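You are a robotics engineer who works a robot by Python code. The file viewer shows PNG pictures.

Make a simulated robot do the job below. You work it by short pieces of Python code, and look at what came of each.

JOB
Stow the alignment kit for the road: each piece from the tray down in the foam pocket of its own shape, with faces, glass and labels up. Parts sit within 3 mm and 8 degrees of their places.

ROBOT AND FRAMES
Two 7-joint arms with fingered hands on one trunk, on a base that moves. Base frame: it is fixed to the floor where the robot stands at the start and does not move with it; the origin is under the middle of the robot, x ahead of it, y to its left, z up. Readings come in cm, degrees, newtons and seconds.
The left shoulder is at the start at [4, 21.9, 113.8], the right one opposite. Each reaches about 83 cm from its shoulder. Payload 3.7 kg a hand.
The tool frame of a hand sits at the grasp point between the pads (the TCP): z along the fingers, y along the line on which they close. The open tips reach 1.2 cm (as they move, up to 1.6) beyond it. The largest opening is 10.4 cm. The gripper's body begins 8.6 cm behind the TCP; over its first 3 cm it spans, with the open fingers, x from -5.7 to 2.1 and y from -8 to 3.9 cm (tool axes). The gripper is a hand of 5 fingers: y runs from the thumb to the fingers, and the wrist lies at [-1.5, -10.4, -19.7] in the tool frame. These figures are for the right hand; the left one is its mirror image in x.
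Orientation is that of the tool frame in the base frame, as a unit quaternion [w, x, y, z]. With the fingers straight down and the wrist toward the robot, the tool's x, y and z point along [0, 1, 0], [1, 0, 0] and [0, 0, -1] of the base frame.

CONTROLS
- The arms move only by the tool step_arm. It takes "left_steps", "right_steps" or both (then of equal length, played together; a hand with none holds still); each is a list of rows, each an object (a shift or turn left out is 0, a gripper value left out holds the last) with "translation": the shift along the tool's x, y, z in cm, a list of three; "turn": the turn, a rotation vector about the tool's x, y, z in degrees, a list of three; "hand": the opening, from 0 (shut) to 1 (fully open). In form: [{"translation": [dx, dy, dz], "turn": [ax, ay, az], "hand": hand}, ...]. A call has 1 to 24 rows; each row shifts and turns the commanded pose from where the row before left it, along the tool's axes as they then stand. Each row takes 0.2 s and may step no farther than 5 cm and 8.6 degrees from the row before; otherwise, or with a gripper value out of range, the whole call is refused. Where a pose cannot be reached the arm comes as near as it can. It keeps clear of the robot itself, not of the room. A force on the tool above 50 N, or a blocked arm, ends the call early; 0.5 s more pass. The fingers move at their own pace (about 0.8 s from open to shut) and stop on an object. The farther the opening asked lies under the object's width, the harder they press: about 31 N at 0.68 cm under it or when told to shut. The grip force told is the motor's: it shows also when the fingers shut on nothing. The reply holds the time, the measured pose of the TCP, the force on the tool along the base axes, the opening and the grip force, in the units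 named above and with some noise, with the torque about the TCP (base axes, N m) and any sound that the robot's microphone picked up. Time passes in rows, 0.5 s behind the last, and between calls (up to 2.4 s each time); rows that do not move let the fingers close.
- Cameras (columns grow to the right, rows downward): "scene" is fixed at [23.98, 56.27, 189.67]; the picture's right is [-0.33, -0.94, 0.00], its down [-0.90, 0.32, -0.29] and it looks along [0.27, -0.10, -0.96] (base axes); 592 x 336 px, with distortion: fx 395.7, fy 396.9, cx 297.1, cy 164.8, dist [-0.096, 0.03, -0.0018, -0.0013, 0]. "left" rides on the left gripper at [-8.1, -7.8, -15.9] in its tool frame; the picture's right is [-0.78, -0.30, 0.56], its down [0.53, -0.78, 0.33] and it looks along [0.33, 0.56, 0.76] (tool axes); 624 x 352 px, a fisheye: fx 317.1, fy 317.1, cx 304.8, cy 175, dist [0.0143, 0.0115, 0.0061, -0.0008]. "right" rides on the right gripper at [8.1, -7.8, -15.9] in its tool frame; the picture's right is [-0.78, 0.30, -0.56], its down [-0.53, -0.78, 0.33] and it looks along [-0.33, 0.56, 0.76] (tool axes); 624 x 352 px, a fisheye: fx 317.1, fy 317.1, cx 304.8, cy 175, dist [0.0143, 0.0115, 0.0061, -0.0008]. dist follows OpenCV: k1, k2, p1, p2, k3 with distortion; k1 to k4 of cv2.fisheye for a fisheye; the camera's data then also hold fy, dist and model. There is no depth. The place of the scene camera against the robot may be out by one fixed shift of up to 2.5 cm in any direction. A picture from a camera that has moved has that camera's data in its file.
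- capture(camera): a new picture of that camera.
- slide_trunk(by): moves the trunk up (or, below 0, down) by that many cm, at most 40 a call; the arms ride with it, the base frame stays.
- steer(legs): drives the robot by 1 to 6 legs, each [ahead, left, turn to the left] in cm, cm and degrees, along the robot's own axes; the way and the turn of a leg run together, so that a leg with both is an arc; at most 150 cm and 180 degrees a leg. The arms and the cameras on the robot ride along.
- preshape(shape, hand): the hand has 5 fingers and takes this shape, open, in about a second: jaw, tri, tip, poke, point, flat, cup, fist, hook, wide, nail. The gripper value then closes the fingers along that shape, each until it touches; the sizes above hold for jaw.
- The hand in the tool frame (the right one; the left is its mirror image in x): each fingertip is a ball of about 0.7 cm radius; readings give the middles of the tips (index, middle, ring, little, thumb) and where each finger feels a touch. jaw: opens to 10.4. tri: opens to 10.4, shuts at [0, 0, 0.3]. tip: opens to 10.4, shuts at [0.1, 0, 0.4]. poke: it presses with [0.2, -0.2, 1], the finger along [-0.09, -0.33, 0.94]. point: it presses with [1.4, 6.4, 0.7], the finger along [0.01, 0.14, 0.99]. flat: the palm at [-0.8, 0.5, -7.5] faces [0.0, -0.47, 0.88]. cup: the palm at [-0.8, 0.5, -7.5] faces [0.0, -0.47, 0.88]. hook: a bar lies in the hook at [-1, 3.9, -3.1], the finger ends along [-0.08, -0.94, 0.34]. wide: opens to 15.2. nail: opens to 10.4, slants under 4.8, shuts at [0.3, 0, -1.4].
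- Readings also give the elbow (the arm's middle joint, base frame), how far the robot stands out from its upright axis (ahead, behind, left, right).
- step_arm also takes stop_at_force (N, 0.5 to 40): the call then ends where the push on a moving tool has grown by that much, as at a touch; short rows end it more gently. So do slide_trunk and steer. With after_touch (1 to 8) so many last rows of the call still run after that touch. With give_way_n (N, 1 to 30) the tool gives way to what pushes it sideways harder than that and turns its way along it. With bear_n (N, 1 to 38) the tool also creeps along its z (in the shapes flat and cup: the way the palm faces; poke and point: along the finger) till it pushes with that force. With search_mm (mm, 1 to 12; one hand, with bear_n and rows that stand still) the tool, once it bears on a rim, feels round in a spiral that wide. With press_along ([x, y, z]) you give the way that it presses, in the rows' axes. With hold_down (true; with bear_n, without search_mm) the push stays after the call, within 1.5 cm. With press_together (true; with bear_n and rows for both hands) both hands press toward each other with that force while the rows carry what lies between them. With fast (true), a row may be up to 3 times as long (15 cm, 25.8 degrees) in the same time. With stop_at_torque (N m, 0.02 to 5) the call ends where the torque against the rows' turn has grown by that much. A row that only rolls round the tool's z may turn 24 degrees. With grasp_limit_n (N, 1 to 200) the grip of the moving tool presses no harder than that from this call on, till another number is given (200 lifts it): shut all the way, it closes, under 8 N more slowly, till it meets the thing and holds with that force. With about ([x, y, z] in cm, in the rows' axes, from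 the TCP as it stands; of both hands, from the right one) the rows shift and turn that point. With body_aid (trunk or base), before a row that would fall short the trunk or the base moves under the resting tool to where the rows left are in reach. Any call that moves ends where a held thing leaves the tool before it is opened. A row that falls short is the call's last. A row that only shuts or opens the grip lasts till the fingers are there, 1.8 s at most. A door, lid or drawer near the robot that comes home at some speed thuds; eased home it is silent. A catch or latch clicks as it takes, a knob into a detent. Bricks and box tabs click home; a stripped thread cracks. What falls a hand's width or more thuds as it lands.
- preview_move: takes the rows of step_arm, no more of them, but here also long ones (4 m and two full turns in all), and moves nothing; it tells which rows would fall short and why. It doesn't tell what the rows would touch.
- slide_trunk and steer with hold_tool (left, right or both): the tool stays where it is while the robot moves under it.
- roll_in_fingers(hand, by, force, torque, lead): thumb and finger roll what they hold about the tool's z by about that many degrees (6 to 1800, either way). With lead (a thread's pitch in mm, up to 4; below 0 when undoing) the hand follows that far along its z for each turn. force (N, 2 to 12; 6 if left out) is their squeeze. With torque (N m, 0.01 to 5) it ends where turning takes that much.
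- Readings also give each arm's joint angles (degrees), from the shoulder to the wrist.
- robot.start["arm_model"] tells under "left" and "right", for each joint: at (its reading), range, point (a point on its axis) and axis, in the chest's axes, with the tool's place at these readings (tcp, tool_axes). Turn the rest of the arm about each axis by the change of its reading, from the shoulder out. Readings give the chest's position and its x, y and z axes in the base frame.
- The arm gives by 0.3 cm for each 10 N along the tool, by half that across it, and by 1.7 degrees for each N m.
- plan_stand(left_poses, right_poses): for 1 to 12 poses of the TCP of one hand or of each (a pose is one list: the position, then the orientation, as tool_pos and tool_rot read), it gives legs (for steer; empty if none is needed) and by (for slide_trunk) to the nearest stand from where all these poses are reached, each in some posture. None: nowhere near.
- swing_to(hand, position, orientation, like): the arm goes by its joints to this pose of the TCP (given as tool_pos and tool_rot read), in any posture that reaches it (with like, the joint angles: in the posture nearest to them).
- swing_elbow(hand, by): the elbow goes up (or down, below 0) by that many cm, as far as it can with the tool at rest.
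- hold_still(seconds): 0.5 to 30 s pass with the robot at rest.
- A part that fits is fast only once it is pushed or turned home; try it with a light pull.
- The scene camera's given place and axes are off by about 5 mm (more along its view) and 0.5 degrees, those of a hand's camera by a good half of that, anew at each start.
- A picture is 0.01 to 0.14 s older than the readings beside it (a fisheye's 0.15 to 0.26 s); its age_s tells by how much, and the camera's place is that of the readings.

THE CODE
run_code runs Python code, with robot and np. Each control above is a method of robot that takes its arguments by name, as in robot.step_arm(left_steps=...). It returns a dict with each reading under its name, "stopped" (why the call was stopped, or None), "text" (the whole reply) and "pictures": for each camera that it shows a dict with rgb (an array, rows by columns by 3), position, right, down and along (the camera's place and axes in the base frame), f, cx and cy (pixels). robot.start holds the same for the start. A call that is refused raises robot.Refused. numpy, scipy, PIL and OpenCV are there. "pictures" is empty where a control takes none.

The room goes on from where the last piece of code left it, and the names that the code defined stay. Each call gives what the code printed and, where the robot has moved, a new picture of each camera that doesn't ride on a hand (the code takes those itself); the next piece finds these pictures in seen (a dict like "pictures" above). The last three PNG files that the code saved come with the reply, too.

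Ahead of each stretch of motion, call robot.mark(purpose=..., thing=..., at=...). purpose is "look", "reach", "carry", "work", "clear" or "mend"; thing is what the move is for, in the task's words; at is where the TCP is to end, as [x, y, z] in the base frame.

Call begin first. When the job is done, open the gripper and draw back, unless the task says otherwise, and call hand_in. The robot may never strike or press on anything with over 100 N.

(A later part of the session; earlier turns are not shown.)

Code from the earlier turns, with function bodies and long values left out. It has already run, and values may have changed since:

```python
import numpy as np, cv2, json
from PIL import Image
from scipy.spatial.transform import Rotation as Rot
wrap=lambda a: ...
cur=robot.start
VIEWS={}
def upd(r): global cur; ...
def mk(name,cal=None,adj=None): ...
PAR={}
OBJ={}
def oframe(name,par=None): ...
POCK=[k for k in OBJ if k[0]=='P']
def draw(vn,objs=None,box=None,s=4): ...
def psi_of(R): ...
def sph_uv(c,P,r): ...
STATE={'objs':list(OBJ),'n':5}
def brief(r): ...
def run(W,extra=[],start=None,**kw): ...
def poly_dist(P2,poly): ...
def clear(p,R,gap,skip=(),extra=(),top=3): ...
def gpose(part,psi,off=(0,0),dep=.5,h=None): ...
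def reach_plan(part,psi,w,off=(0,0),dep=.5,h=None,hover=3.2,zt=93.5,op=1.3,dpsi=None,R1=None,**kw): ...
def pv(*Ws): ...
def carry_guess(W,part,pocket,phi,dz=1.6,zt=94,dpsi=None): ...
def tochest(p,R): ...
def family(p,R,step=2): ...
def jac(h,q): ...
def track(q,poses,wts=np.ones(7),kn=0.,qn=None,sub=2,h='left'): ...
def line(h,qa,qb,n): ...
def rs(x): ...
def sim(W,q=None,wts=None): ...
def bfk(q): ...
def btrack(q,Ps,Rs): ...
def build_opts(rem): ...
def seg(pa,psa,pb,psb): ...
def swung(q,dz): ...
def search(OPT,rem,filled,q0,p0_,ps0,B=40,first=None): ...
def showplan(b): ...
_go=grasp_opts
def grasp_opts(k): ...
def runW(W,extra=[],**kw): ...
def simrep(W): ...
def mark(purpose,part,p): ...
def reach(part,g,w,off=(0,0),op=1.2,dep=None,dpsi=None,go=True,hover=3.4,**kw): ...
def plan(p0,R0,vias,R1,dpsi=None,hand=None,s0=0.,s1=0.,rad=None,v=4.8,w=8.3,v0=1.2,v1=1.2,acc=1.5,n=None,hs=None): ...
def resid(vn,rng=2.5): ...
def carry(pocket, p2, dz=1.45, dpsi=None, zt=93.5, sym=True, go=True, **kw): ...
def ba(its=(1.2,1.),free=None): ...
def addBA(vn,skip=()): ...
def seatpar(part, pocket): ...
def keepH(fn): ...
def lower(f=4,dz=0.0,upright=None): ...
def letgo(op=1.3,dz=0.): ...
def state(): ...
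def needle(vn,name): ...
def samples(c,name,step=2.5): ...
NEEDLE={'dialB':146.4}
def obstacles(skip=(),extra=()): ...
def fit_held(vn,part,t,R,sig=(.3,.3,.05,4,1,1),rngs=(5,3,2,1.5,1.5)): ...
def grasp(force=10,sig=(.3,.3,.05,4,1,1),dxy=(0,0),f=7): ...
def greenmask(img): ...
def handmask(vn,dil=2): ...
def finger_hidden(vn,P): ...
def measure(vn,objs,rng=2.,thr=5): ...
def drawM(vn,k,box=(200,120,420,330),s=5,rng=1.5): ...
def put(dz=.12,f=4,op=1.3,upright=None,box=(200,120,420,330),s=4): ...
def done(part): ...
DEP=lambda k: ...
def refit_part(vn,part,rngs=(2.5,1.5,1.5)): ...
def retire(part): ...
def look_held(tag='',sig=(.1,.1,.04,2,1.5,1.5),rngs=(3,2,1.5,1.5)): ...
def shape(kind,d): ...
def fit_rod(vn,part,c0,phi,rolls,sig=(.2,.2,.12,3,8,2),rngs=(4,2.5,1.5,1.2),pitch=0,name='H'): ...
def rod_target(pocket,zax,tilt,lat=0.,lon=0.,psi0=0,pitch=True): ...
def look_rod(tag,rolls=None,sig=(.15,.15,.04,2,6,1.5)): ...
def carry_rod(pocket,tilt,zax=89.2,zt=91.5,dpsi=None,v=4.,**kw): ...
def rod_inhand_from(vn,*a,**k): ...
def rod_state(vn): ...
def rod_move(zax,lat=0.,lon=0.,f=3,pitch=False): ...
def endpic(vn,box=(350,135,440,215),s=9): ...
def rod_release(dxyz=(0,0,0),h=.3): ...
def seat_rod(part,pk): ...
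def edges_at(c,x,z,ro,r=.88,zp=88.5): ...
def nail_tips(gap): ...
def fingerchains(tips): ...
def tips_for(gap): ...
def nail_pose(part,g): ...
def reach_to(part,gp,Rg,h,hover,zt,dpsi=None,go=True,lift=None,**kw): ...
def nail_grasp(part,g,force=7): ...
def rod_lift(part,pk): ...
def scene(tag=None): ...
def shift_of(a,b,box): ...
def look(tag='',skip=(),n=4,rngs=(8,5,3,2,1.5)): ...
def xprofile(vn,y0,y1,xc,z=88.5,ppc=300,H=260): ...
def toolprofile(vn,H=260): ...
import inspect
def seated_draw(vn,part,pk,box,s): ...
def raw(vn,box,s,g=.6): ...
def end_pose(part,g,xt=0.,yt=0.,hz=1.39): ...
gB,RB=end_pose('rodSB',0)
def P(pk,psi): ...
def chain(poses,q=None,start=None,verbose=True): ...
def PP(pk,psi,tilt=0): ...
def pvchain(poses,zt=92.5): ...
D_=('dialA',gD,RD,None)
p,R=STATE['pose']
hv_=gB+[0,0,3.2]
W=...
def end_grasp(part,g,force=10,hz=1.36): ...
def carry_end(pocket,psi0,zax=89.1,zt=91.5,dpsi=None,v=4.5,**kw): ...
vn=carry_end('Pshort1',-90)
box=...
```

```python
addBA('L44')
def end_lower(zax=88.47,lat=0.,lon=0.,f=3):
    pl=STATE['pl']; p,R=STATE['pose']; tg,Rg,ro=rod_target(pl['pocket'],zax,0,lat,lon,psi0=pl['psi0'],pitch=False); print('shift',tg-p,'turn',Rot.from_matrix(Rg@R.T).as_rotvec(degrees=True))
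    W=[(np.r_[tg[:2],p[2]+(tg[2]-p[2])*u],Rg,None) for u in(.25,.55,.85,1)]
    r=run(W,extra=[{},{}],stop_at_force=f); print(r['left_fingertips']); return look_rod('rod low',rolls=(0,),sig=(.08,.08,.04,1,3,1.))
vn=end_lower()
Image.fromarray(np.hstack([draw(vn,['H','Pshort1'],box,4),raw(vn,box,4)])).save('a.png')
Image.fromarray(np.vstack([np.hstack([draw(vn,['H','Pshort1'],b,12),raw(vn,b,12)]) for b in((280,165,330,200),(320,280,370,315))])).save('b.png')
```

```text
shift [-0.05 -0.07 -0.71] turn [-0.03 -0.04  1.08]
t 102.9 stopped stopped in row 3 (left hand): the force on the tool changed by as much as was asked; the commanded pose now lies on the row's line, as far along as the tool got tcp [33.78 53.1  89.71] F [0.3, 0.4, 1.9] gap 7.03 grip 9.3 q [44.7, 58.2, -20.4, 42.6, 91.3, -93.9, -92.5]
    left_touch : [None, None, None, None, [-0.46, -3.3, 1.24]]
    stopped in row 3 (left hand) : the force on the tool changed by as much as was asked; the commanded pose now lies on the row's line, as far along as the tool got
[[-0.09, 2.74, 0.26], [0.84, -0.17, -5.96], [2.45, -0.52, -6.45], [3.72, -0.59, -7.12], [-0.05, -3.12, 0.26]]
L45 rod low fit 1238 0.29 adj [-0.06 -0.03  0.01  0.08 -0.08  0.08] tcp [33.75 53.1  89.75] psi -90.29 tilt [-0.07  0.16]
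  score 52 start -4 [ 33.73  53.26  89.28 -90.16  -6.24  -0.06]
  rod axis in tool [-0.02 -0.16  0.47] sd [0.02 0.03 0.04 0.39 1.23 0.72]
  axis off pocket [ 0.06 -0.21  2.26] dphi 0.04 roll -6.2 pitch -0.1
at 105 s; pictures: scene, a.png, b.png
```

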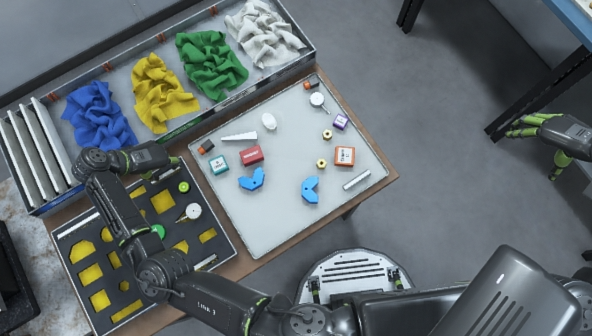

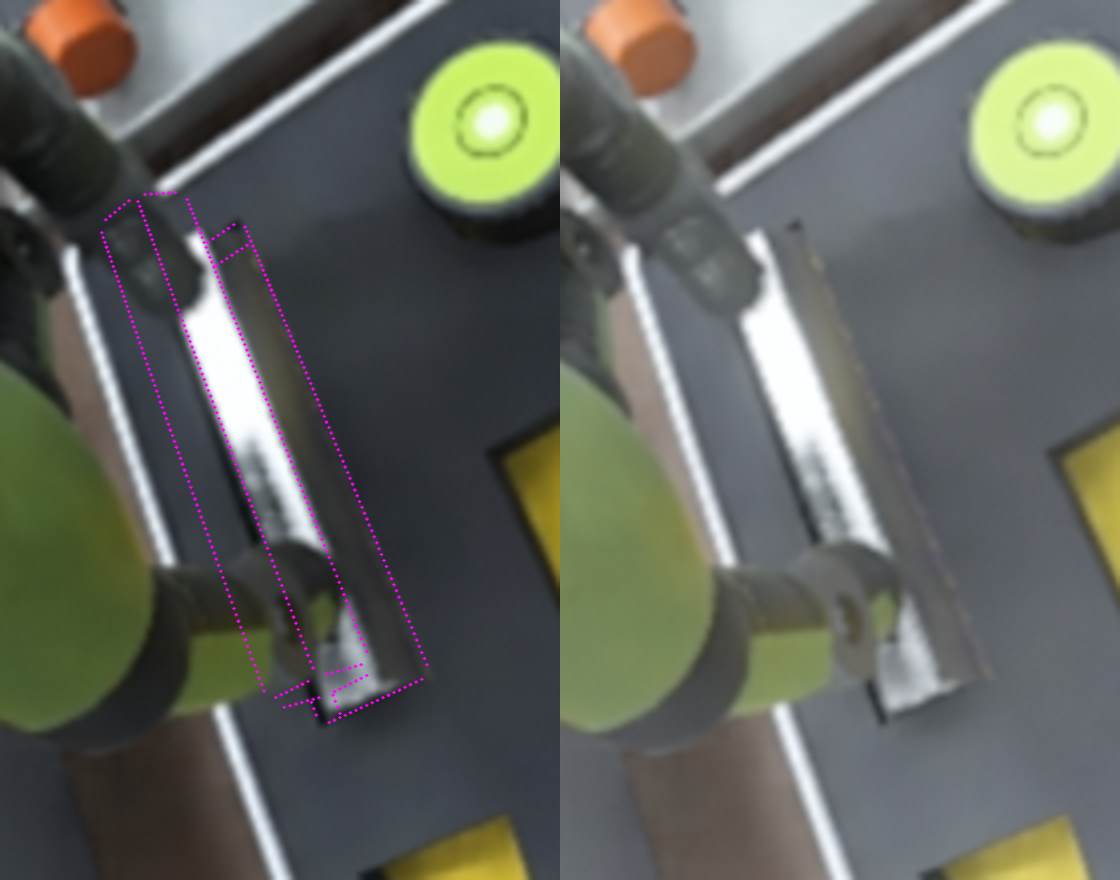

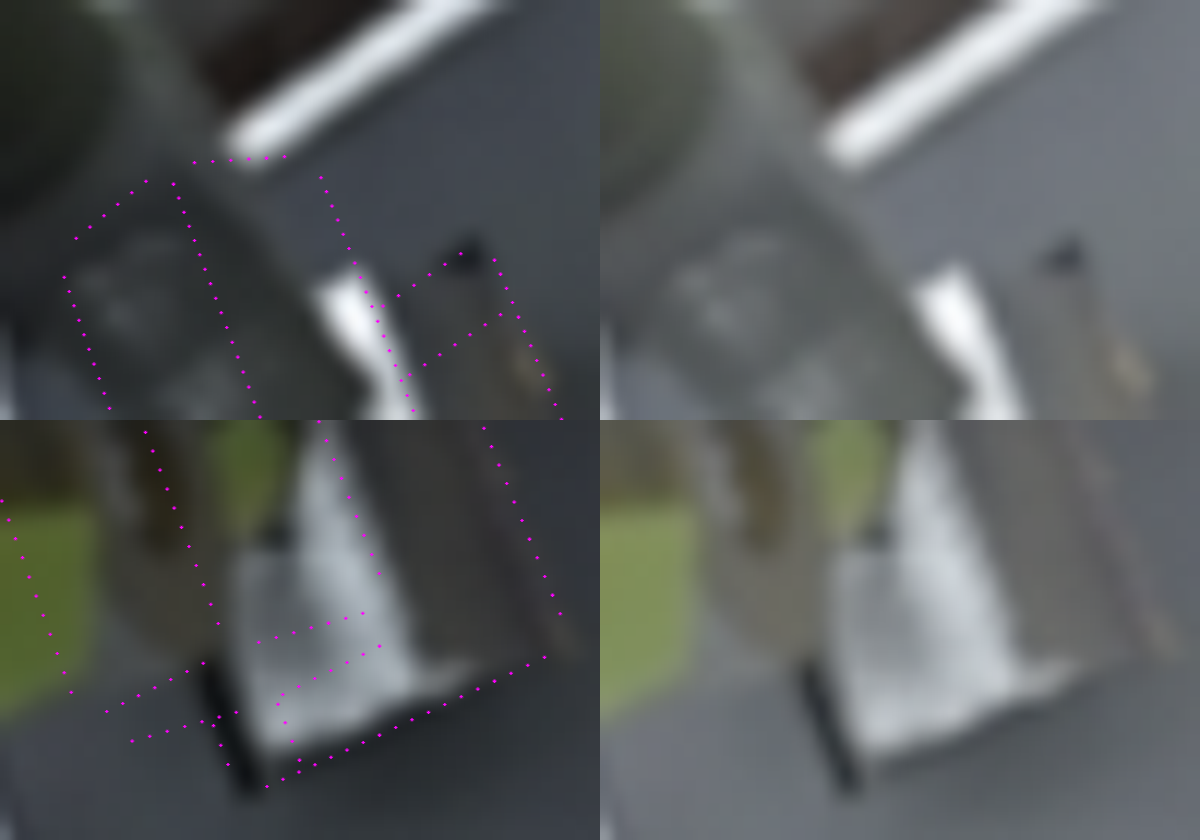

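```python
vn=look('after slip',skip=['Pshort1']); tp=oframe('Pshort1')[0]; VIEWS[vn]['focus']='s_rodSB'
fit_rod(vn,'rodSB',tp+[0,0,.775],90,(0,-15,15),sig=(.12,.12,.2,1,8,2),name='s_rodSB'); print(oframe('s_rodSB')[0]-tp-[0,0,.775])
box=(280,160,380,325)
Image.fromarray(np.hstack([draw(vn,['s_rodSB'],box,5),seated_draw(vn,'rodSB','Pshort1',box,5),raw(vn,box,5)])).save('a.png')
gS,RS=nail_pose('rodSA',-90); print(gS,psi_of(RS))
pvchain([('rodSA',gS+[1,0,0],RS,None),PP('Pshort2',0,13),D_]); chain([('rodSA',gS+[1,0,0],RS,None),PP('Pshort2',0,13),D_])
for dx in(0,.5,1,1.3): print(dx,[clear(gS+[dx,0,dz],RS,2.6,['rodSA']) for dz in(0,.5)])
print(oframe('trayrim')[2])
```

```text
L46 after slip fit 1168 0.27 adj [-0.06 -0.05  0.02  0.14 -0.09  0.07] tcp [33.76 53.1  89.75] psi -90.29 tilt [-0.06  0.21]
  score 59 start -15 [33.73 53.56 87.8  89.79 -6.05  0.27]
  score 58 start 0 [33.7  53.56 87.82 89.72 -4.22  0.33]
  score 29 start 15 [33.54 53.54 87.73 89.26 25.81  0.57]
[ 0.06  0.09 -0.  ]
[ 5.25 11.13 84.81] 0.8911014623212736
left hand would fall short: row 5, 6, 7, 8 (row 5: joint 4 at its end (1 is at the shoulder); short by 53.6 cm and 10.0 degrees; another posture of the arm reaches the last pose; with body_aid the robot looks for a place from which the rows are in reach)
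    ['over Pshort2', 'Pshort2', 'up Pshort2', 'over dialA']
rodSA      rows 17 minmargin 0 endmargin 8 [  11.   -1.  -43.  115.  -29. -107.   57.]
Pshort2    rows 20 minmargin 0 endmargin 23 [-34.  35.  77.  95.  56. -92. -26.]
dialA      rows 21 minmargin 17 endmargin 32 [ 50.   9. -18.  56.  46. -76. -44.]
0 [[('rim', -0.47), ('orange', -0.39), ('nutB', 4.43)], [('orange', -0.08), ('rim', 0.03), ('nutB', 4.6)]]
0.5 [[('orange', -0.72), ('rim', -0.31), ('nutB', 4.03)], [('orange', -0.43), ('rim', 0.17), ('nutB', 4.32)]]
1 [[('orange', -0.83), ('rim', -0.15), ('nutB', 3.66)], [('orange', -0.63), ('rim', 0.32), ('nutB', 3.97)]]
1.3 [[('orange', -0.83), ('rim', -0.07), ('nutB', 3.45)], [('orange', -0.8), ('rim', 0.4), ('nutB', 3.77)]]
{'x': np.float64(20.37439041660374), 'y': np.float64(23.446582801499183), 'phi': np.float64(-0.005390851853755785), 'z': np.float64(86.3665036702419), 'l': np.float64(36.993611297581644), 'w': np.float64(42.957517671764656)}
at 110 s; pictures: scene, a.png
```

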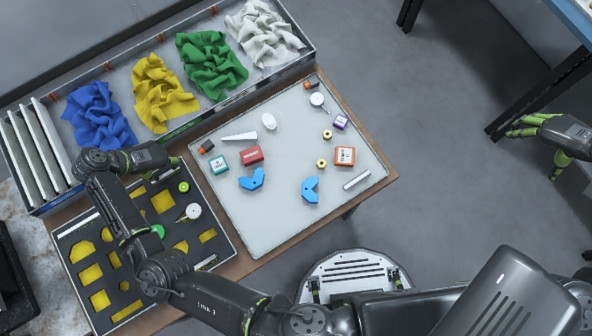

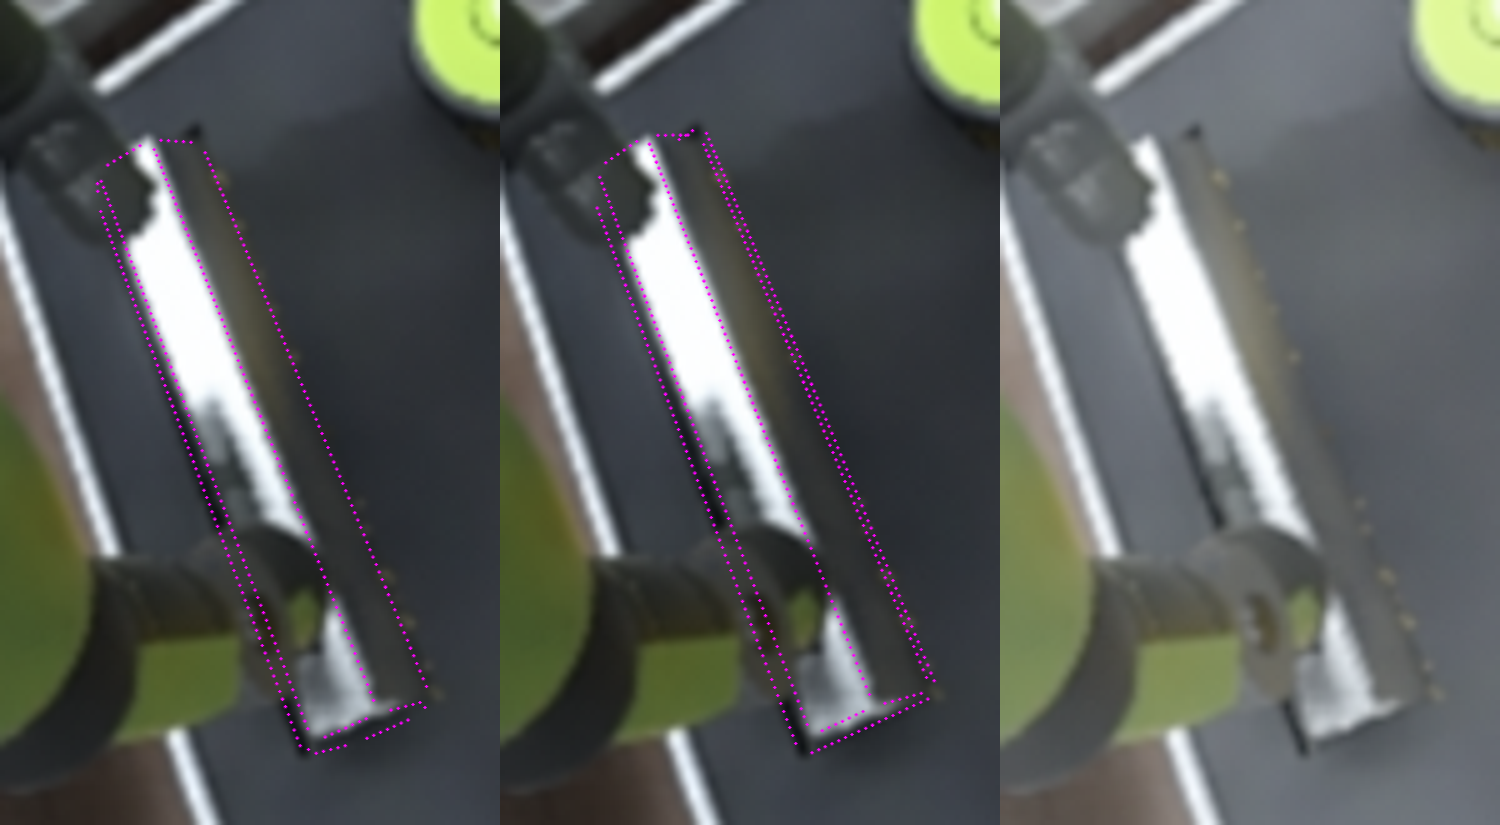

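```python
STATE['seat']['rodSB']='Pshort1'; STATE['objs'].remove('Pshort1'); STATE['objs'].append('s_rodSB'); seat_rod('rodSB','Pshort1'); addBA('L46',skip=('Pshort1','s_rodSB'))
p,R=STATE['pose']; mark('clear','rodSB',p+[0,-1,3.2])
r=run([(p+[0,dy,z],R,.6) for dy,z in((0,.8),(-.2,2.),(-.6,2.9),(-1,3.2))])
r=upd(robot.preshape(shape='tri',hand='left')); brief(r); STATE['hand']=1.; print(r['left_fingertips'],r['left_shape'])
vn=look('tri again'); Image.fromarray(draw(vn,VIEWS[vn]['objs'],(0,0,624,352),2)).save('a.png')
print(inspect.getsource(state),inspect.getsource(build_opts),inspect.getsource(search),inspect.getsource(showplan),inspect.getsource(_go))
```

```text
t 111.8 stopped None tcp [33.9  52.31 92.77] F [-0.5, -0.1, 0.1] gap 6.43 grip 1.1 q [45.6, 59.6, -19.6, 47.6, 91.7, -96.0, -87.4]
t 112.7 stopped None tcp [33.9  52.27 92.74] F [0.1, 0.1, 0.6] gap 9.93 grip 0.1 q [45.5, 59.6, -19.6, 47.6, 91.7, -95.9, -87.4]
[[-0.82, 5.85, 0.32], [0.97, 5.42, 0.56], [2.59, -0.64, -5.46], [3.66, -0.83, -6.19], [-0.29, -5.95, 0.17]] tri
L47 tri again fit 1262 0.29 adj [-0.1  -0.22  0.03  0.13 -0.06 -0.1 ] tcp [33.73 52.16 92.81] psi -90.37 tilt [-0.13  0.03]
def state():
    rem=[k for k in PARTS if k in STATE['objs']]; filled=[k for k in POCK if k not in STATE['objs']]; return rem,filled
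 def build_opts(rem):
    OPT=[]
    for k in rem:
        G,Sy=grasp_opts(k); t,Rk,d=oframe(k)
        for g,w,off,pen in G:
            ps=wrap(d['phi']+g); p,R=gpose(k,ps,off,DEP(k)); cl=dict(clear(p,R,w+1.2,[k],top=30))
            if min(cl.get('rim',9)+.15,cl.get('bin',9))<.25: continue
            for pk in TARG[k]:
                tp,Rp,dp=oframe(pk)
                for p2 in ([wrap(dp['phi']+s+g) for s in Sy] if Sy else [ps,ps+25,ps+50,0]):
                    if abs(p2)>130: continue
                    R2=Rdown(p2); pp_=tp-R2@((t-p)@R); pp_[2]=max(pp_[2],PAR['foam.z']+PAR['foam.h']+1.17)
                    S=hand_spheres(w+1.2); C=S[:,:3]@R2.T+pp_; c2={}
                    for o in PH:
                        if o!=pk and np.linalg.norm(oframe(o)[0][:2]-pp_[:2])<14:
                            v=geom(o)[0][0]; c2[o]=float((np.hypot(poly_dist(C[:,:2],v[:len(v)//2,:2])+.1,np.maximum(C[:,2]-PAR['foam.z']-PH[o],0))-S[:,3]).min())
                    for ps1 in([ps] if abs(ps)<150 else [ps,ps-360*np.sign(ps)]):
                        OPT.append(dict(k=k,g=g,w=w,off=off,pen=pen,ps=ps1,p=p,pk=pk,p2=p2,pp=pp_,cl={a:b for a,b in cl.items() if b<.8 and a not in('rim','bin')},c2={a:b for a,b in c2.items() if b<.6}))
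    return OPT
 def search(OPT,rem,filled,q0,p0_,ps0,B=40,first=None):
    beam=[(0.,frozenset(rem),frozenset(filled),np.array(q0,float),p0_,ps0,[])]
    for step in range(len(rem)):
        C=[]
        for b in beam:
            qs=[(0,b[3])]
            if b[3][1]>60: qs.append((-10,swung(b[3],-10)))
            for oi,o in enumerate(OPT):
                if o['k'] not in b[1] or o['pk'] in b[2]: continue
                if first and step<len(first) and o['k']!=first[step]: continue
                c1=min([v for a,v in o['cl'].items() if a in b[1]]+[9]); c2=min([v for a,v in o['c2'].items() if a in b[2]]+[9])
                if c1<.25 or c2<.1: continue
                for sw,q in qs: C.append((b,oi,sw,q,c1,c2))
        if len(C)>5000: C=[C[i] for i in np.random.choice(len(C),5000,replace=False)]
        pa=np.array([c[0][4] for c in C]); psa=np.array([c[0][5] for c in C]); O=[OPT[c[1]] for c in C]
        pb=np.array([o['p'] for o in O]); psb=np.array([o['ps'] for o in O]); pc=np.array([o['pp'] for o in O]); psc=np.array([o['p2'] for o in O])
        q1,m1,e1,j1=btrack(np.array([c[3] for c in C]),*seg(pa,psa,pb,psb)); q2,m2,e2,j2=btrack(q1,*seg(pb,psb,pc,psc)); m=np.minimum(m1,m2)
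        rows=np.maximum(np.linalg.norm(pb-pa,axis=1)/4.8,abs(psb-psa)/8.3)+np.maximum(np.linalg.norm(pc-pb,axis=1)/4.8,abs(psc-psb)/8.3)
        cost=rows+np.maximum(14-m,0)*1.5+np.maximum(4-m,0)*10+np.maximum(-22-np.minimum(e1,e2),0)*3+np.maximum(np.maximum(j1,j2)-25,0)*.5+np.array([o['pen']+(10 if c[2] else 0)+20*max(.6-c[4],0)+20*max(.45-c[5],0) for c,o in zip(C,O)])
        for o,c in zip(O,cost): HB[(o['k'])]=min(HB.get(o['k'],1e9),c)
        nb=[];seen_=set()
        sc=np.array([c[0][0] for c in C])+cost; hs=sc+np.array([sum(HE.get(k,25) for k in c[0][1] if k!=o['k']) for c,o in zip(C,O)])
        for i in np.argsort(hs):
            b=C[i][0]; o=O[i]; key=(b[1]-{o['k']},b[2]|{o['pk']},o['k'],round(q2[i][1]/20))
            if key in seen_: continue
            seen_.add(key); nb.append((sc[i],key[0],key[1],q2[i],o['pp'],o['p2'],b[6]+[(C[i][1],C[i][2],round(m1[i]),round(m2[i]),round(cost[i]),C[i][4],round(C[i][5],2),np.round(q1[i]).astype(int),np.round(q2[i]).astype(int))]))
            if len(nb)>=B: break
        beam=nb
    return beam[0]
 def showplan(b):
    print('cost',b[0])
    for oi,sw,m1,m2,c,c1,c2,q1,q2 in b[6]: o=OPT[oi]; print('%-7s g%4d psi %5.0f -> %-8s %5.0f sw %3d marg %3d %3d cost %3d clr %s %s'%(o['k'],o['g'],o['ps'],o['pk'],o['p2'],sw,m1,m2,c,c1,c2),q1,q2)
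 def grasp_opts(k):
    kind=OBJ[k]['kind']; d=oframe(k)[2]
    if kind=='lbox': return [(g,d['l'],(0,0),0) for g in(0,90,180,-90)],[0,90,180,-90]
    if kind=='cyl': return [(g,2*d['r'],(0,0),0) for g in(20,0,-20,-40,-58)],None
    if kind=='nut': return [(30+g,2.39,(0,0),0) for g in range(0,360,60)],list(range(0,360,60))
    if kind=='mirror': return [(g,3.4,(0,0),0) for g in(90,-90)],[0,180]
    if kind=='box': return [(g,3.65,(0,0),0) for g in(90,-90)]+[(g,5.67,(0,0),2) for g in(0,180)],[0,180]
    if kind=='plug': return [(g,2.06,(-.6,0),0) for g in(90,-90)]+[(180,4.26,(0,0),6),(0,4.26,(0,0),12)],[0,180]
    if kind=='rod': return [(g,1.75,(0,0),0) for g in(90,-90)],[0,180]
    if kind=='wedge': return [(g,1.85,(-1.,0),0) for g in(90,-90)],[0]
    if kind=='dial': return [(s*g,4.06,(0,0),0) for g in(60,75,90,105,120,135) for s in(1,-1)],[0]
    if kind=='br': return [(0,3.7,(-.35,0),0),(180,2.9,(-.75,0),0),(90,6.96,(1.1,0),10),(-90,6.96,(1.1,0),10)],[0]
at 113 s; pictures: scene, a.png
```

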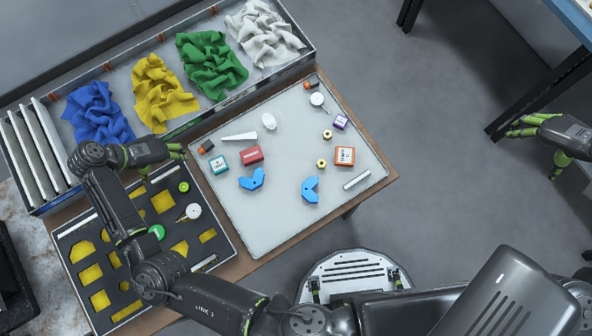

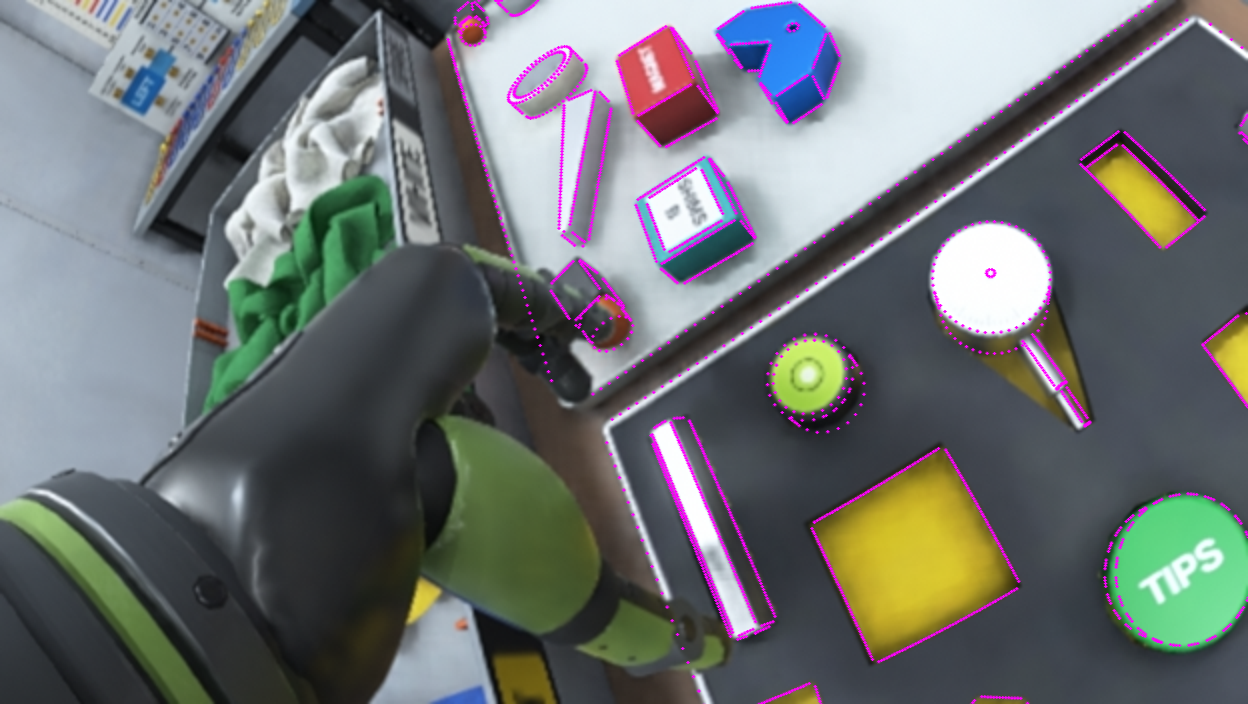

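```python
addBA('L47'); import time; t0=time.time()
rem,filled=state(); rem=[k for k in rem if k!='rodSA']; OPT=[o for o in build_opts(rem) if o['cl'].get('rodSA',9)>.35]
PLAN=search(OPT,rem,filled,cur['left_joint angles'],STATE['pose'][0],psi_of(STATE['pose'][1]),B=8); showplan(PLAN); print(time.time()-t0)
print({k:(np.round(oframe(k)[0][:2],1),round(oframe(k)[2]['phi'])) for k in POCK if k in STATE['objs']})
```

```text
Traceback (most recent call last):
  File "code92", line 3, in <module>
    PLAN=search(OPT,rem,filled,cur['left_joint angles'],STATE['pose'][0],psi_of(STATE['pose'][1]),B=8); showplan(PLAN); print(time.time()-t0)
  File "code31", line 84, in search
    q1,m1,e1,j1=btrack(np.array([c[3] for c in C]),*seg(pa,psa,pb,psb)); q2,m2,e2,j2=btrack(q1,*seg(pb,psb,pc,psc)); m=np.minimum(m1,m2)
                                                    ~~~^^^^^^^^^^^^^^^
  File "code31", line 57, in seg
    u=np.linspace(0,1,NS-3)[:,None]; P=pa[:,None]+(pb-pa)[:,None]*u[None]; P[...,2]=93.5; ps=psa[:,None]+(psb-psa)[:,None]*u[None,:,0]
                                                  ~~~~~~~~~~~~~~~^~~~~~~~
ValueError: operands could not be broadcast together with shapes (0,1) (1,23,1)
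at 113 s; pictures: none, as the robot has not moved
```

```python
OPT0=build_opts(rem)
for k in rem:
    seen_=set()
    for o in OPT0:
        if o['k']==k and (o['g'],) not in seen_:
            seen_.add((o['g'],)); print(k,o['g'],round(o['ps']),o['w'] if isinstance(o['w'],int) else round(float(o['w']),2),o['cl'],[(x['pk'],round(x['p2']),{a:round(b,2) for a,b in x['c2'].items()}) for x in OPT0 if x['k']==k and x['g']==o['g'] and x['ps']==o['ps']][:4] if OBJ[k]['kind'] not in('nut','dial') else '')
```

```text
orange 0 -38 5.08 {} [('Porange', 0, {'Pshort1': 0.34}), ('Porange', 90, {'Phex1': 0.58, 'Plevel': 0.24}), ('Porange', -90, {'Phex1': 0.09, 'Plevel': 0.55})]
orange 90 52 5.08 {'nutB': 0.76} [('Porange', 90, {'Phex1': 0.58, 'Plevel': 0.24}), ('Porange', -90, {'Phex1': 0.09, 'Plevel': 0.55}), ('Porange', 0, {'Pshort1': 0.34})]
orange 180 142 5.08 {} [('Porange', -90, {'Phex1': 0.09, 'Plevel': 0.55}), ('Porange', 0, {'Pshort1': 0.34}), ('Porange', 90, {'Phex1': 0.58, 'Plevel': 0.24})]
orange -90 -128 5.08 {} [('Porange', -90, {'Phex1': 0.09, 'Plevel': 0.55}), ('Porange', 0, {'Pshort1': 0.34}), ('Porange', 90, {'Phex1': 0.58, 'Plevel': 0.24})]
teal 0 -6 4.19 {'plugB': 0.75} [('Pteal', 0, {'Pmagnet': 0.42, 'Pshort2': 0.51}), ('Pteal', 90, {}), ('Pteal', -90, {})]
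teal 90 84 4.19 {} [('Pteal', 90, {}), ('Pteal', -90, {}), ('Pteal', 0, {'Pmagnet': 0.42, 'Pshort2': 0.51})]
teal 180 174 4.19 {'plugB': 0.79} [('Pteal', -90, {}), ('Pteal', 0, {'Pmagnet': 0.42, 'Pshort2': 0.51}), ('Pteal', 90, {})]
teal -90 -96 4.19 {} [('Pteal', -90, {}), ('Pteal', 0, {'Pmagnet': 0.42, 'Pshort2': 0.51}), ('Pteal', 90, {})]
purple 0 29 3.27 {'dialA': 0.36} [('Ppurple', 0, {'Pmirror': 0.3}), ('Ppurple', 90, {'Ptape': 0.51}), ('Ppurple', -90, {'Pplug1': 0.46})]
purple 90 119 3.27 {'nutA': 0.0} [('Ppurple', 90, {'Ptape': 0.51}), ('Ppurple', -90, {'Pplug1': 0.46}), ('Ppurple', 0, {'Pmirror': 0.3})]
purple 180 -151 3.27 {'dialA': 0.53} [('Ppurple', -90, {'Pplug1': 0.46}), ('Ppurple', 0, {'Pmirror': 0.3}), ('Ppurple', 90, {'Ptape': 0.51})]
purple -90 -61 3.27 {'nutA': 0.29} [('Ppurple', -90, {'Pplug1': 0.46}), ('Ppurple', 0, {'Pmirror': 0.3}), ('Ppurple', 90, {'Ptape': 0.51})]
magnet 90 169 3.65 {'brB': -0.04} [('Pmagnet', 0, {})]
magnet -90 -11 3.65 {'brB': -0.09} [('Pmagnet', 0, {})]
magnet 0 79 5.67 {} [('Pmagnet', 90, {}), ('Pmagnet', -90, {})]
magnet 180 -101 5.67 {} [('Pmagnet', -90, {}), ('Pmagnet', 90, {})]
mirror 90 89 3.4 {'wedge': 0.41} [('Pmirror', 90, {}), ('Pmirror', -90, {})]
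mirror -90 -91 3.4 {'wedge': 0.43} [('Pmirror', -90, {}), ('Pmirror', 90, {})]
wedge -90 -26 1.85 {'magnet': 0.2} [('Pwedge', 0, {})]
nutA 30 -53 2.39 {'purple': -0.08} 
nutA 90 7 2.39 {'orange': 0.28} 
nutA 150 67 2.39 {} 
nutA 210 127 2.39 {'purple': -0.17} 
nutA 270 -173 2.39 {'orange': 0.56} 
nutA 330 -113 2.39 {'purple': 0.39} 
nutB 30 28 2.39 {} 
nutB 90 88 2.39 {'orange': 0.25, 'brA': 0.67} 
nutB 150 148 2.39 {'brA': 0.07} 
nutB 210 -152 2.39 {'orange': 0.12} 
nutB 270 -92 2.39 {'orange': 0.03} 
nutB 330 -32 2.39 {'brA': 0.3} 
brA 0 -124 3.7 {} [('Pbr2', 0, {'Plong2': 0.35})]
brA 90 -34 6.96 {'nutB': 0.34} [('Pbr2', 90, {})]
brA -90 146 6.96 {'nutB': 0.71} [('Pbr2', -90, {})]
brB 180 178 2.9 {} [('Pbr1', 0, {'Plong1': 0.55})]
brB 90 88 6.96 {} [('Pbr1', -90, {'Pdial1': 0.43})]
brB -90 -92 6.96 {} [('Pbr1', 90, {'Pdial1': 0.44})]
plugB 90 -169 2.06 {'teal': 0.69} [('Pplug1', 90, {'Ppurple': 0.33, 'Pmagnet': 0.21}), ('Pplug1', -90, {'Ppurple': 0.57, 'Pmagnet': -0.08}), ('Pplug2', 0, {})]
plugB -90 11 2.06 {'teal': 0.64} [('Pplug1', -90, {'Ppurple': 0.56, 'Pmagnet': -0.08}), ('Pplug1', 90, {'Ppurple': 0.33, 'Pmagnet': 0.2}), ('Pplug2', 0, {})]
plugB 0 101 4.26 {'wedge': 0.61} [('Pplug1', 0, {'Pdial1': 0.48}), ('Pplug2', 90, {}), ('Pplug2', -90, {})]
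dialA 60 -111 4.06 {} 
dialA -60 129 4.06 {'plugA': 0.7} 
dialA 75 -96 4.06 {} 
dialA -75 114 4.06 {} 
dialA 90 -81 4.06 {} 
dialA -90 99 4.06 {} 
dialA 105 -66 4.06 {} 
dialA -105 84 4.06 {} 
dialA 120 -51 4.06 {'plugA': 0.3} 
dialA -120 69 4.06 {} 
dialA 135 -36 4.06 {'plugA': -0.07} 
dialA -135 54 4.06 {}
at 113 s; pictures: none, as the robot has not moved
```

```python
print(oframe('plugA')[2],oframe('plugB')[2],DEP('plugA'),{k:DEP(k) for k in rem})
print(oframe('Pplug1')[2],oframe('Pplug2')[2])
for k in('plugA','plugB'):
    for g,w,off in((-90,2.06,(-.6,0)),(90,2.06,(-.6,0)),(0,4.26,(0,0)),(180,4.26,(0,0))):
        for dep in(.5,.35):
            p,R=gpose(k,PAR[k+'.phi']+g,off,dep); print(k,g,round(psi_of(R)),dep,clear(p,R,w+1.2,[k]))
cands=[]
for vn in VIEWS:
    if vn.startswith('L'):
        c=mk(vn); P_=oframe('plugA')[0]+[0,0,1]; uv=c.proj(P_[None])[0]
        if 20<uv[0]<604 and 20<uv[1]<332 and not VIEWS[vn]['mask'][int(uv[1]),int(uv[0])]: cands.append((round(np.linalg.norm(c.pos-P_),1),vn,np.round(uv)))
print(sorted(cands,key=lambda x:x[0])[:6])
ims=[]
for d_,vn,uv in sorted(cands,key=lambda x:x[0])[:3]:
    b=(int(uv[0])-35,int(uv[1])-30,int(uv[0])+35,int(uv[1])+30); ims.append(np.vstack([draw(vn,['plugA','trayrim'],b,6),raw(vn,b,6,.8)]))
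Image.fromarray(np.hstack(ims)).save('a.png')
```

```text
{'x': np.float64(35.9760942202537), 'y': np.float64(5.578344646849095), 'phi': np.float64(82.78531617739715), 'z': np.float64(85.50831038275173), 'l': np.float64(4.258680358251098), 'lb': np.float64(2.9298561582571425), 'w': np.float64(2.0583758471985005), 'h': np.float64(2.0720457010285913), 'r': np.float64(1.0835810942207436)} {'x': np.float64(35.280812477478285), 'y': np.float64(40.781114584262596), 'phi': np.float64(100.98609839009363), 'z': np.float64(85.50831038275173), 'l': np.float64(4.258680358251098), 'lb': np.float64(2.9298561582571425), 'w': np.float64(2.0583758471985005), 'h': np.float64(2.0720457010285913), 'r': np.float64(1.0835810942207436)} 0.5 {'orange': 0.5, 'teal': 0.5, 'purple': 0.5, 'magnet': 0.5, 'mirror': 0.5, 'wedge': 0.5, 'nutA': 0.5, 'nutB': 0.5, 'brA': 0.5, 'brB': 0.5, 'plugA': 0.5, 'plugB': 0.5, 'dialA': 0.5}
{'x': np.float64(20.85633175992175), 'y': np.float64(75.54192876225669), 'phi': np.float64(-0.02057739775130478), 'z': np.float64(87.02255900294449), 'l': np.float64(4.553222331769685), 'w': np.float64(2.3813254908755526), 'h': np.float64(0.8313499677191021)} {'x': np.float64(13.664894360136588), 'y': np.float64(51.892663518030886), 'phi': np.float64(90.1267704811106), 'z': np.float64(87.02255900294449), 'l': np.float64(4.553222331769685), 'w': np.float64(2.3813254908755526), 'h': np.float64(0.8313499677191021)}
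plugA -90 -7 0.5 [('dialA', 0.04), ('rim', 0.09), ('bin', 0.8)]
plugA -90 -7 0.35 [('dialA', 0.1), ('rim', 0.24), ('bin', 0.8)]
plugA 90 173 0.5 [('dialA', -0.0), ('bin', 0.02), ('rim', 0.05)]
plugA 90 173 0.35 [('bin', 0.02), ('dialA', 0.08), ('rim', 0.2)]
plugA 0 83 0.5 [('rim', 0.04), ('dialA', 2.52), ('bin', 3.16)]
plugA 0 83 0.35 [('rim', 0.19), ('dialA', 2.52), ('bin', 3.16)]
plugA 180 -97 0.5 [('rim', 0.09), ('bin', 0.89), ('dialA', 3.2)]
plugA 180 -97 0.35 [('rim', 0.24), ('bin', 0.89), ('dialA', 3.2)]
plugB -90 11 0.5 [('rim', 0.3), ('teal', 0.64), ('bin', 1.32)]
plugB -90 11 0.35 [('rim', 0.43), ('teal', 0.72), ('bin', 1.32)]
plugB 90 -169 0.5 [('rim', 0.25), ('bin', 0.53), ('teal', 0.69)]
plugB 90 -169 0.35 [('rim', 0.37), ('bin', 0.53), ('teal', 0.76)]
plugB 0 101 0.5 [('rim', 0.13), ('wedge', 0.61), ('teal', 2.54)]
plugB 0 101 0.35 [('rim', 0.28), ('wedge', 0.65), ('teal', 2.54)]
plugB 180 -79 0.5 [('rim', 0.07), ('wedge', 0.3), ('bin', 1.03)]
plugB 180 -79 0.35 [('rim', 0.21), ('wedge', 0.35), ('bin', 1.03)]
[(np.float64(35.6), 'L30', array([195.,  76.])), (np.float64(35.9), 'L29', array([202.,  79.])), (np.float64(36.7), 'L25', array([204.,  91.])), (np.float64(36.9), 'L28', array([216.,  87.])), (np.float64(37.2), 'L31', array([217.,  90.])), (np.float64(37.9), 'L24', array([226., 106.]))]
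at 113 s; pictures: a.png
```

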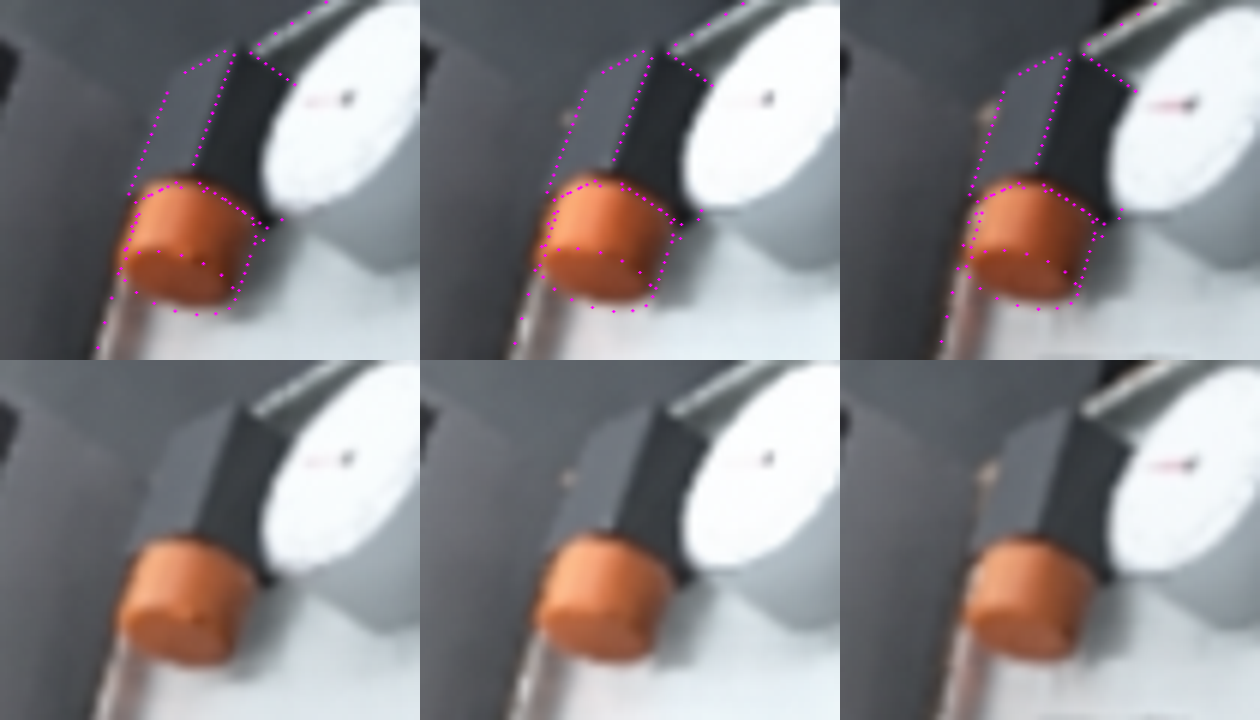

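```python
src=inspect.getsource(build_opts).replace("cl.get('rim',9)+.15","cl.get('rim',9)+.2"); exec(src)
t0=time.time(); OPT=[o for o in build_opts(rem) if o['cl'].get('rodSA',9)>.35]
PLAN=search(OPT,rem,filled,cur['left_joint angles'],STATE['pose'][0],psi_of(STATE['pose'][1]),B=8); showplan(PLAN); print(time.time()-t0)
print({k:(np.round(oframe(k)[0][:2],1).tolist(),round(oframe(k)[2]['phi'])) for k in POCK if k in STATE['objs']})
```

```text
cost 322.67853536272673
dialA   g  90 psi   -81 -> Pdial1      -0 sw   0 marg  18  32 cost  23 clr 9 9 [ 52  11 -24  55  50 -74 -43] [-23  55  48  77  61 -64 -12]
orange  g -90 psi  -128 -> Porange    -90 sw   0 marg  18  18 cost  26 clr 9 0.55 [ 41  20 -36  86  72 -92 -60] [ 21  73 -19  58 112 -85 -93]
nutB    g 270 psi   -92 -> Phex1       -0 sw   0 marg  28  31 cost  21 clr 9 9 [ 29  36 -32 107  64 -76 -27] [  6 107 -51  95  66 -13  53]
brB     g -90 psi   -92 -> Pbr1        90 sw   0 marg  31  35 cost  43 clr 9 0.44 [ 31  70 -42  98 101 -59 -55] [ 32  89 -56  64  61 -72 103]
plugB   g -90 psi    11 -> Pplug2       0 sw   0 marg  36  12 cost  17 clr 0.64 9 [ 43  62 -51  93  35 -70  69] [ 30 109 -75 136  16 -43 102]
teal    g   0 psi    -6 -> Pteal       -0 sw   0 marg  12  22 cost  16 clr 9 9 [ 34  74 -51 108  39 -59  63] [ 11 114 -94  80  59  31  62]
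magnet  g -90 psi   -11 -> Pmagnet     -0 sw   0 marg  21  22 cost  22 clr 9 9 [ 49  65 -65 113  35 -68  70] [  68  111 -106   71  142  -27  -44]
brA     g   0 psi  -124 -> Pbr2        -0 sw   0 marg  26  19 cost  32 clr 9 0.35 [ 68  60 -88 108 106 -55 -61] [  81  124 -113  125   43  -33   53]
wedge   g -90 psi   -26 -> Pwedge      -0 sw   0 marg  19  45 cost  14 clr 9 9 [ 76  63 -98  95  51 -43  52] [  78   92 -102   81   79  -31   25]
nutA    g  90 psi     7 -> Phex2      -60 sw   0 marg  20  17 cost  25 clr 9 9 [ 77  24 -98  96  41 -90 111] [  91  113 -116   66  141  -68  -99]
mirror  g -90 psi   -91 -> Pmirror    -90 sw   0 marg  26  25 cost  23 clr 9 9 [ 79  44 -99  61 126 -51 -65] [  82  106 -111   71  139  -76 -115]
purple  g -90 psi   -61 -> Ppurple    -90 sw   0 marg  28  17 cost  27 clr 9 9 [ 77  31 -96  88  58 -44  35] [  74   91 -106   51  147  -81 -119]
plugA   g -90 psi    -7 -> Pplug1      90 sw   0 marg  22  21 cost  34 clr 9 0.2 [ 78  12 -95  50  50 -60  71] [  74   98 -100   90   57  -80  119]
17.390886306762695
{'Pshort2': ([7.9, 78.4], 90), 'Pwedge': ([33.7, 65.2], 90), 'Pbr1': ([27.9, 82.2], 180), 'Pbr2': ([13.7, 61.0], 0), 'Pdial1': ([27.8, 74.0], -90), 'Phex1': ([27.8, 64.4], 90), 'Phex2': ([13.7, 76.2], 90), 'Porange': ([27.8, 57.8], 0), 'Pteal': ([13.7, 83.2], 0), 'Ppurple': ([20.8, 69.7], 0), 'Pmagnet': ([20.9, 82.6], 90), 'Pmirror': ([13.7, 69.7], 0), 'Pplug1': ([20.9, 75.5], 0), 'Pplug2': ([13.7, 51.9], 90)}
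at 113 s; pictures: none, as the robot has not moved
```

```python
vn=reach('dialA',90,4.06,zt=92.8)
if vn:
    print(needle(vn,'dialA'),NEEDLE); Image.fromarray(np.hstack([drawM(vn,'dialA',(260,110,460,330),3),raw(vn,(260,110,460,330),3,1.3)])).save('a.png')
```

```text
rows 13 psi -80.7 clear [('rim', 0.74), ('plugA', 1.72), ('bin', 5.64)]
sim: min margin 20 (joint 6) end [ 51.  11. -23.  55.  50. -74. -43.]
preview 14 every row is in reach
t 116.5 stopped None tcp [31.04  7.16 90.89] F [0.5, 0.3, 0.7] gap 5.28 grip 0.0 q [57.3, 18.5, -38.7, 59.9, 62.8, -71.3, -34.4]
L48 over dialA fit 567 0.36 adj [ 0.02  0.1   0.01 -0.31  0.15  0.06] tcp [30.84  7.16 90.73] psi -80.52 tilt [ 0.04 -0.33]
refit dialA 132 0.22 [0.02 0.01 0.22]
tips [[-0.73, 3.33, 0.41], [0.87, 3.36, 0.41], [2.59, -0.64, -5.46], [3.66, -0.83, -6.19], [0.04, -3.46, 0.33]]
(147.2, 12.7, array([-0.05,  0.08])) {'dialB': 146.4}
at 117 s; pictures: scene, a.png
```

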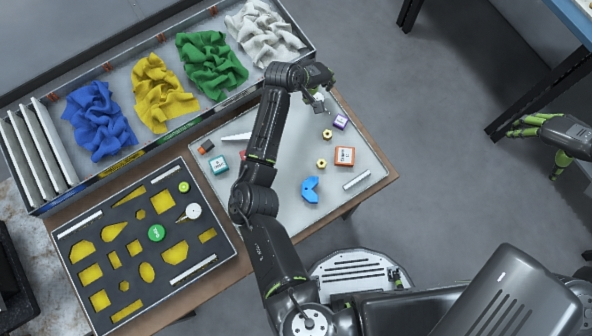

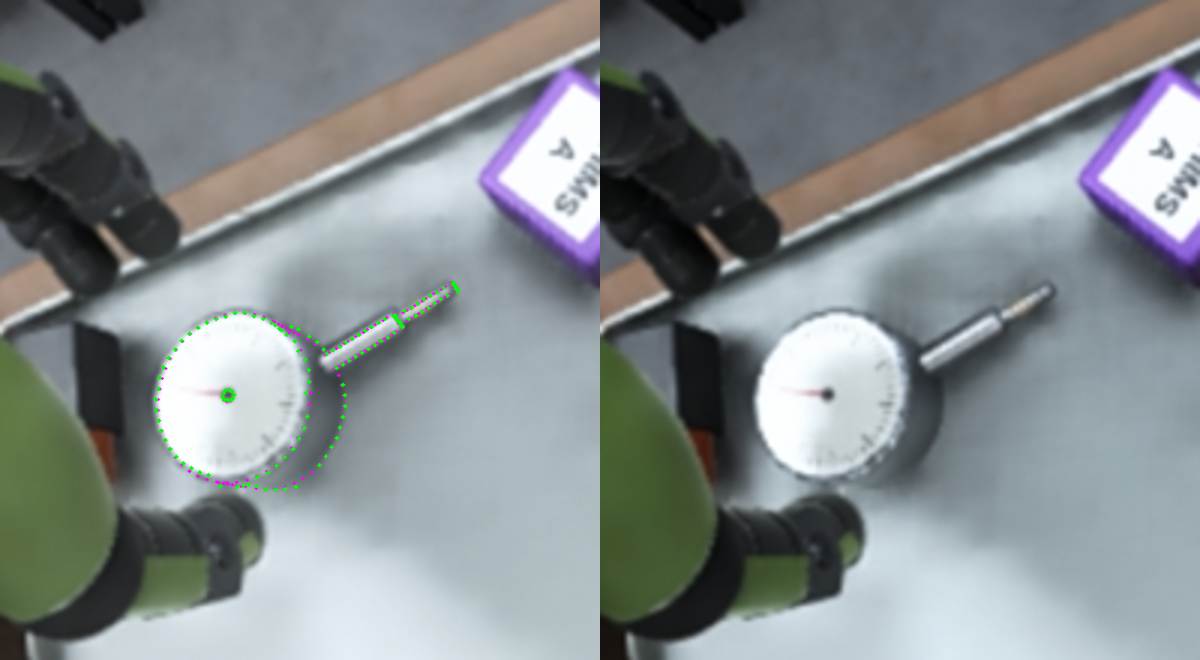

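```python
addBA('L48'); vn=grasp()
box=(250,120,430,330); Image.fromarray(np.hstack([drawM(vn,'H',box,4),raw(vn,box,4,1.2)])).save('a.png')
```

```text
correction [-0.08 -0.09 -3.32] 0.1 to [30.76  7.07 87.41]
t 120.0 stopped None tcp [30.96  7.22 87.47] F [0.0, 0.1, 0.4] gap 3.68 grip 10.3 q [55.3, 17.2, -39.2, 56.7, 62.0, -67.9, -37.0]
    left_mean force : [0.02, -0.22, 0.05]
    left_touch : [[-0.8, 1.87, 0.34], [0.79, 1.9, 0.27], None, None, [0.1, -2.12, 0.25]]
    right_mean force : [0.07, -0.16, 0.18]
tips [[-0.95, 2.25, 0.37], [0.86, 2.53, 0.26], [2.53, -0.71, -6.17], [3.63, -0.85, -6.72], [0.04, -2.62, 0.31]]
L49 gripped dialA fit 481 0.36 adj [ 0.05  0.15 -0.03 -0.01  0.15  0.06] tcp [30.85  7.13 87.4 ] psi -80.53 tilt [0.27 0.49]
held dialA 104 0.43 pose [30.73  7.18 85.48] phi -170.3 rx 0.5 ry -0.7 moved [-0.03  0.1  -0.03] dphi 0.2 in tool [-0.12 -0.05  1.92] sd [0.03 0.03 0.04 0.46 0.72 0.66]
at 120 s; pictures: scene, a.png
```

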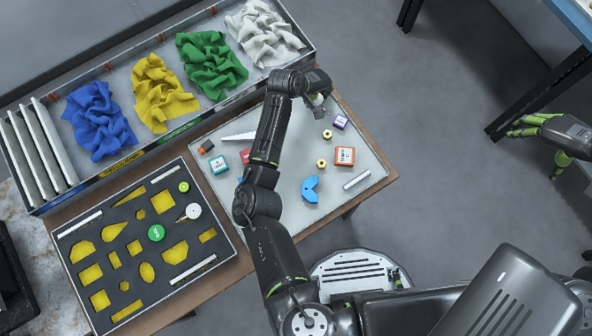

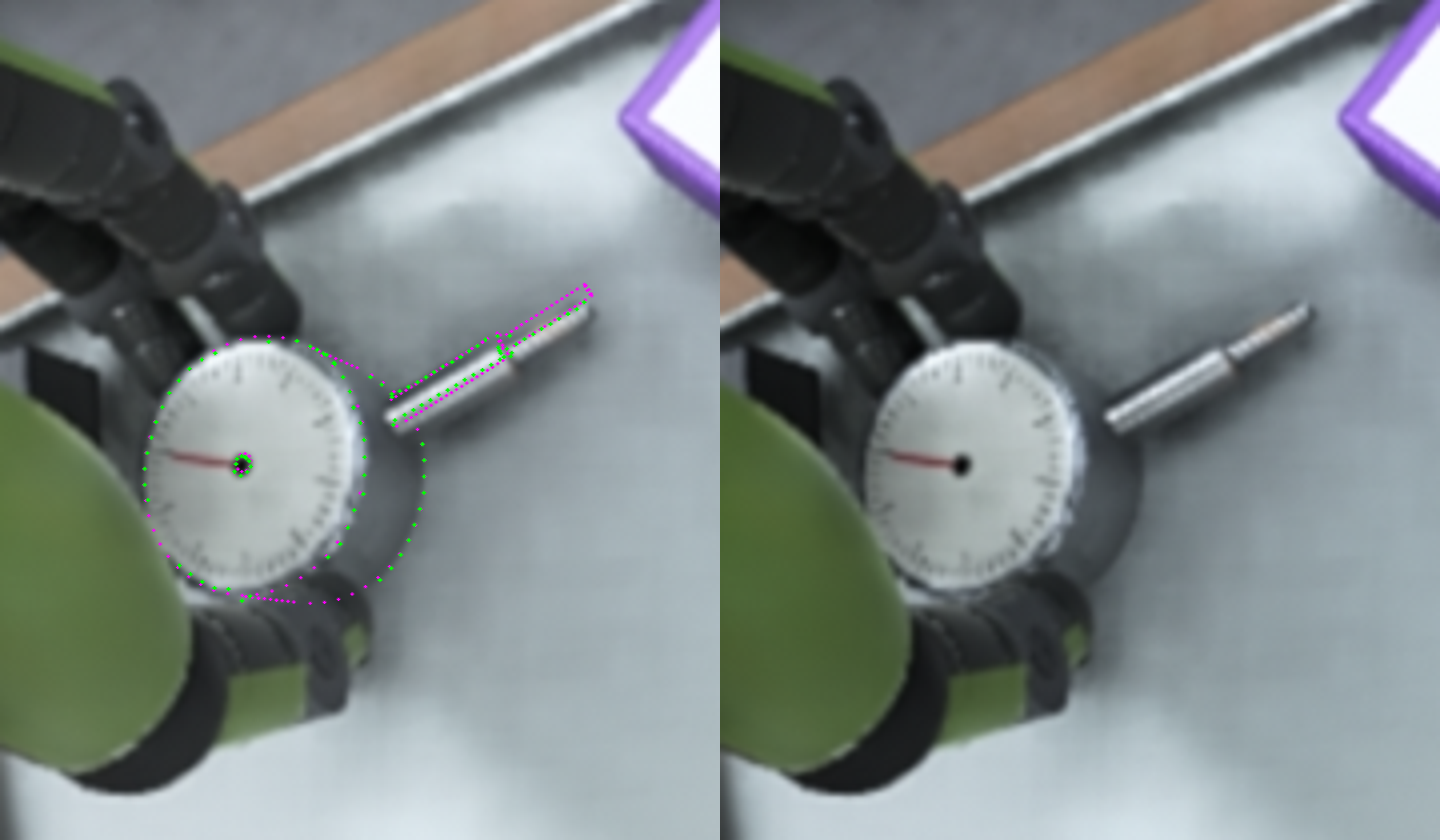

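```python
print(needle(vn,'H'))
```

```text
(145.1, 32.3, array([-0.12,  0.03]))
at 120 s; pictures: none, as the robot has not moved
```

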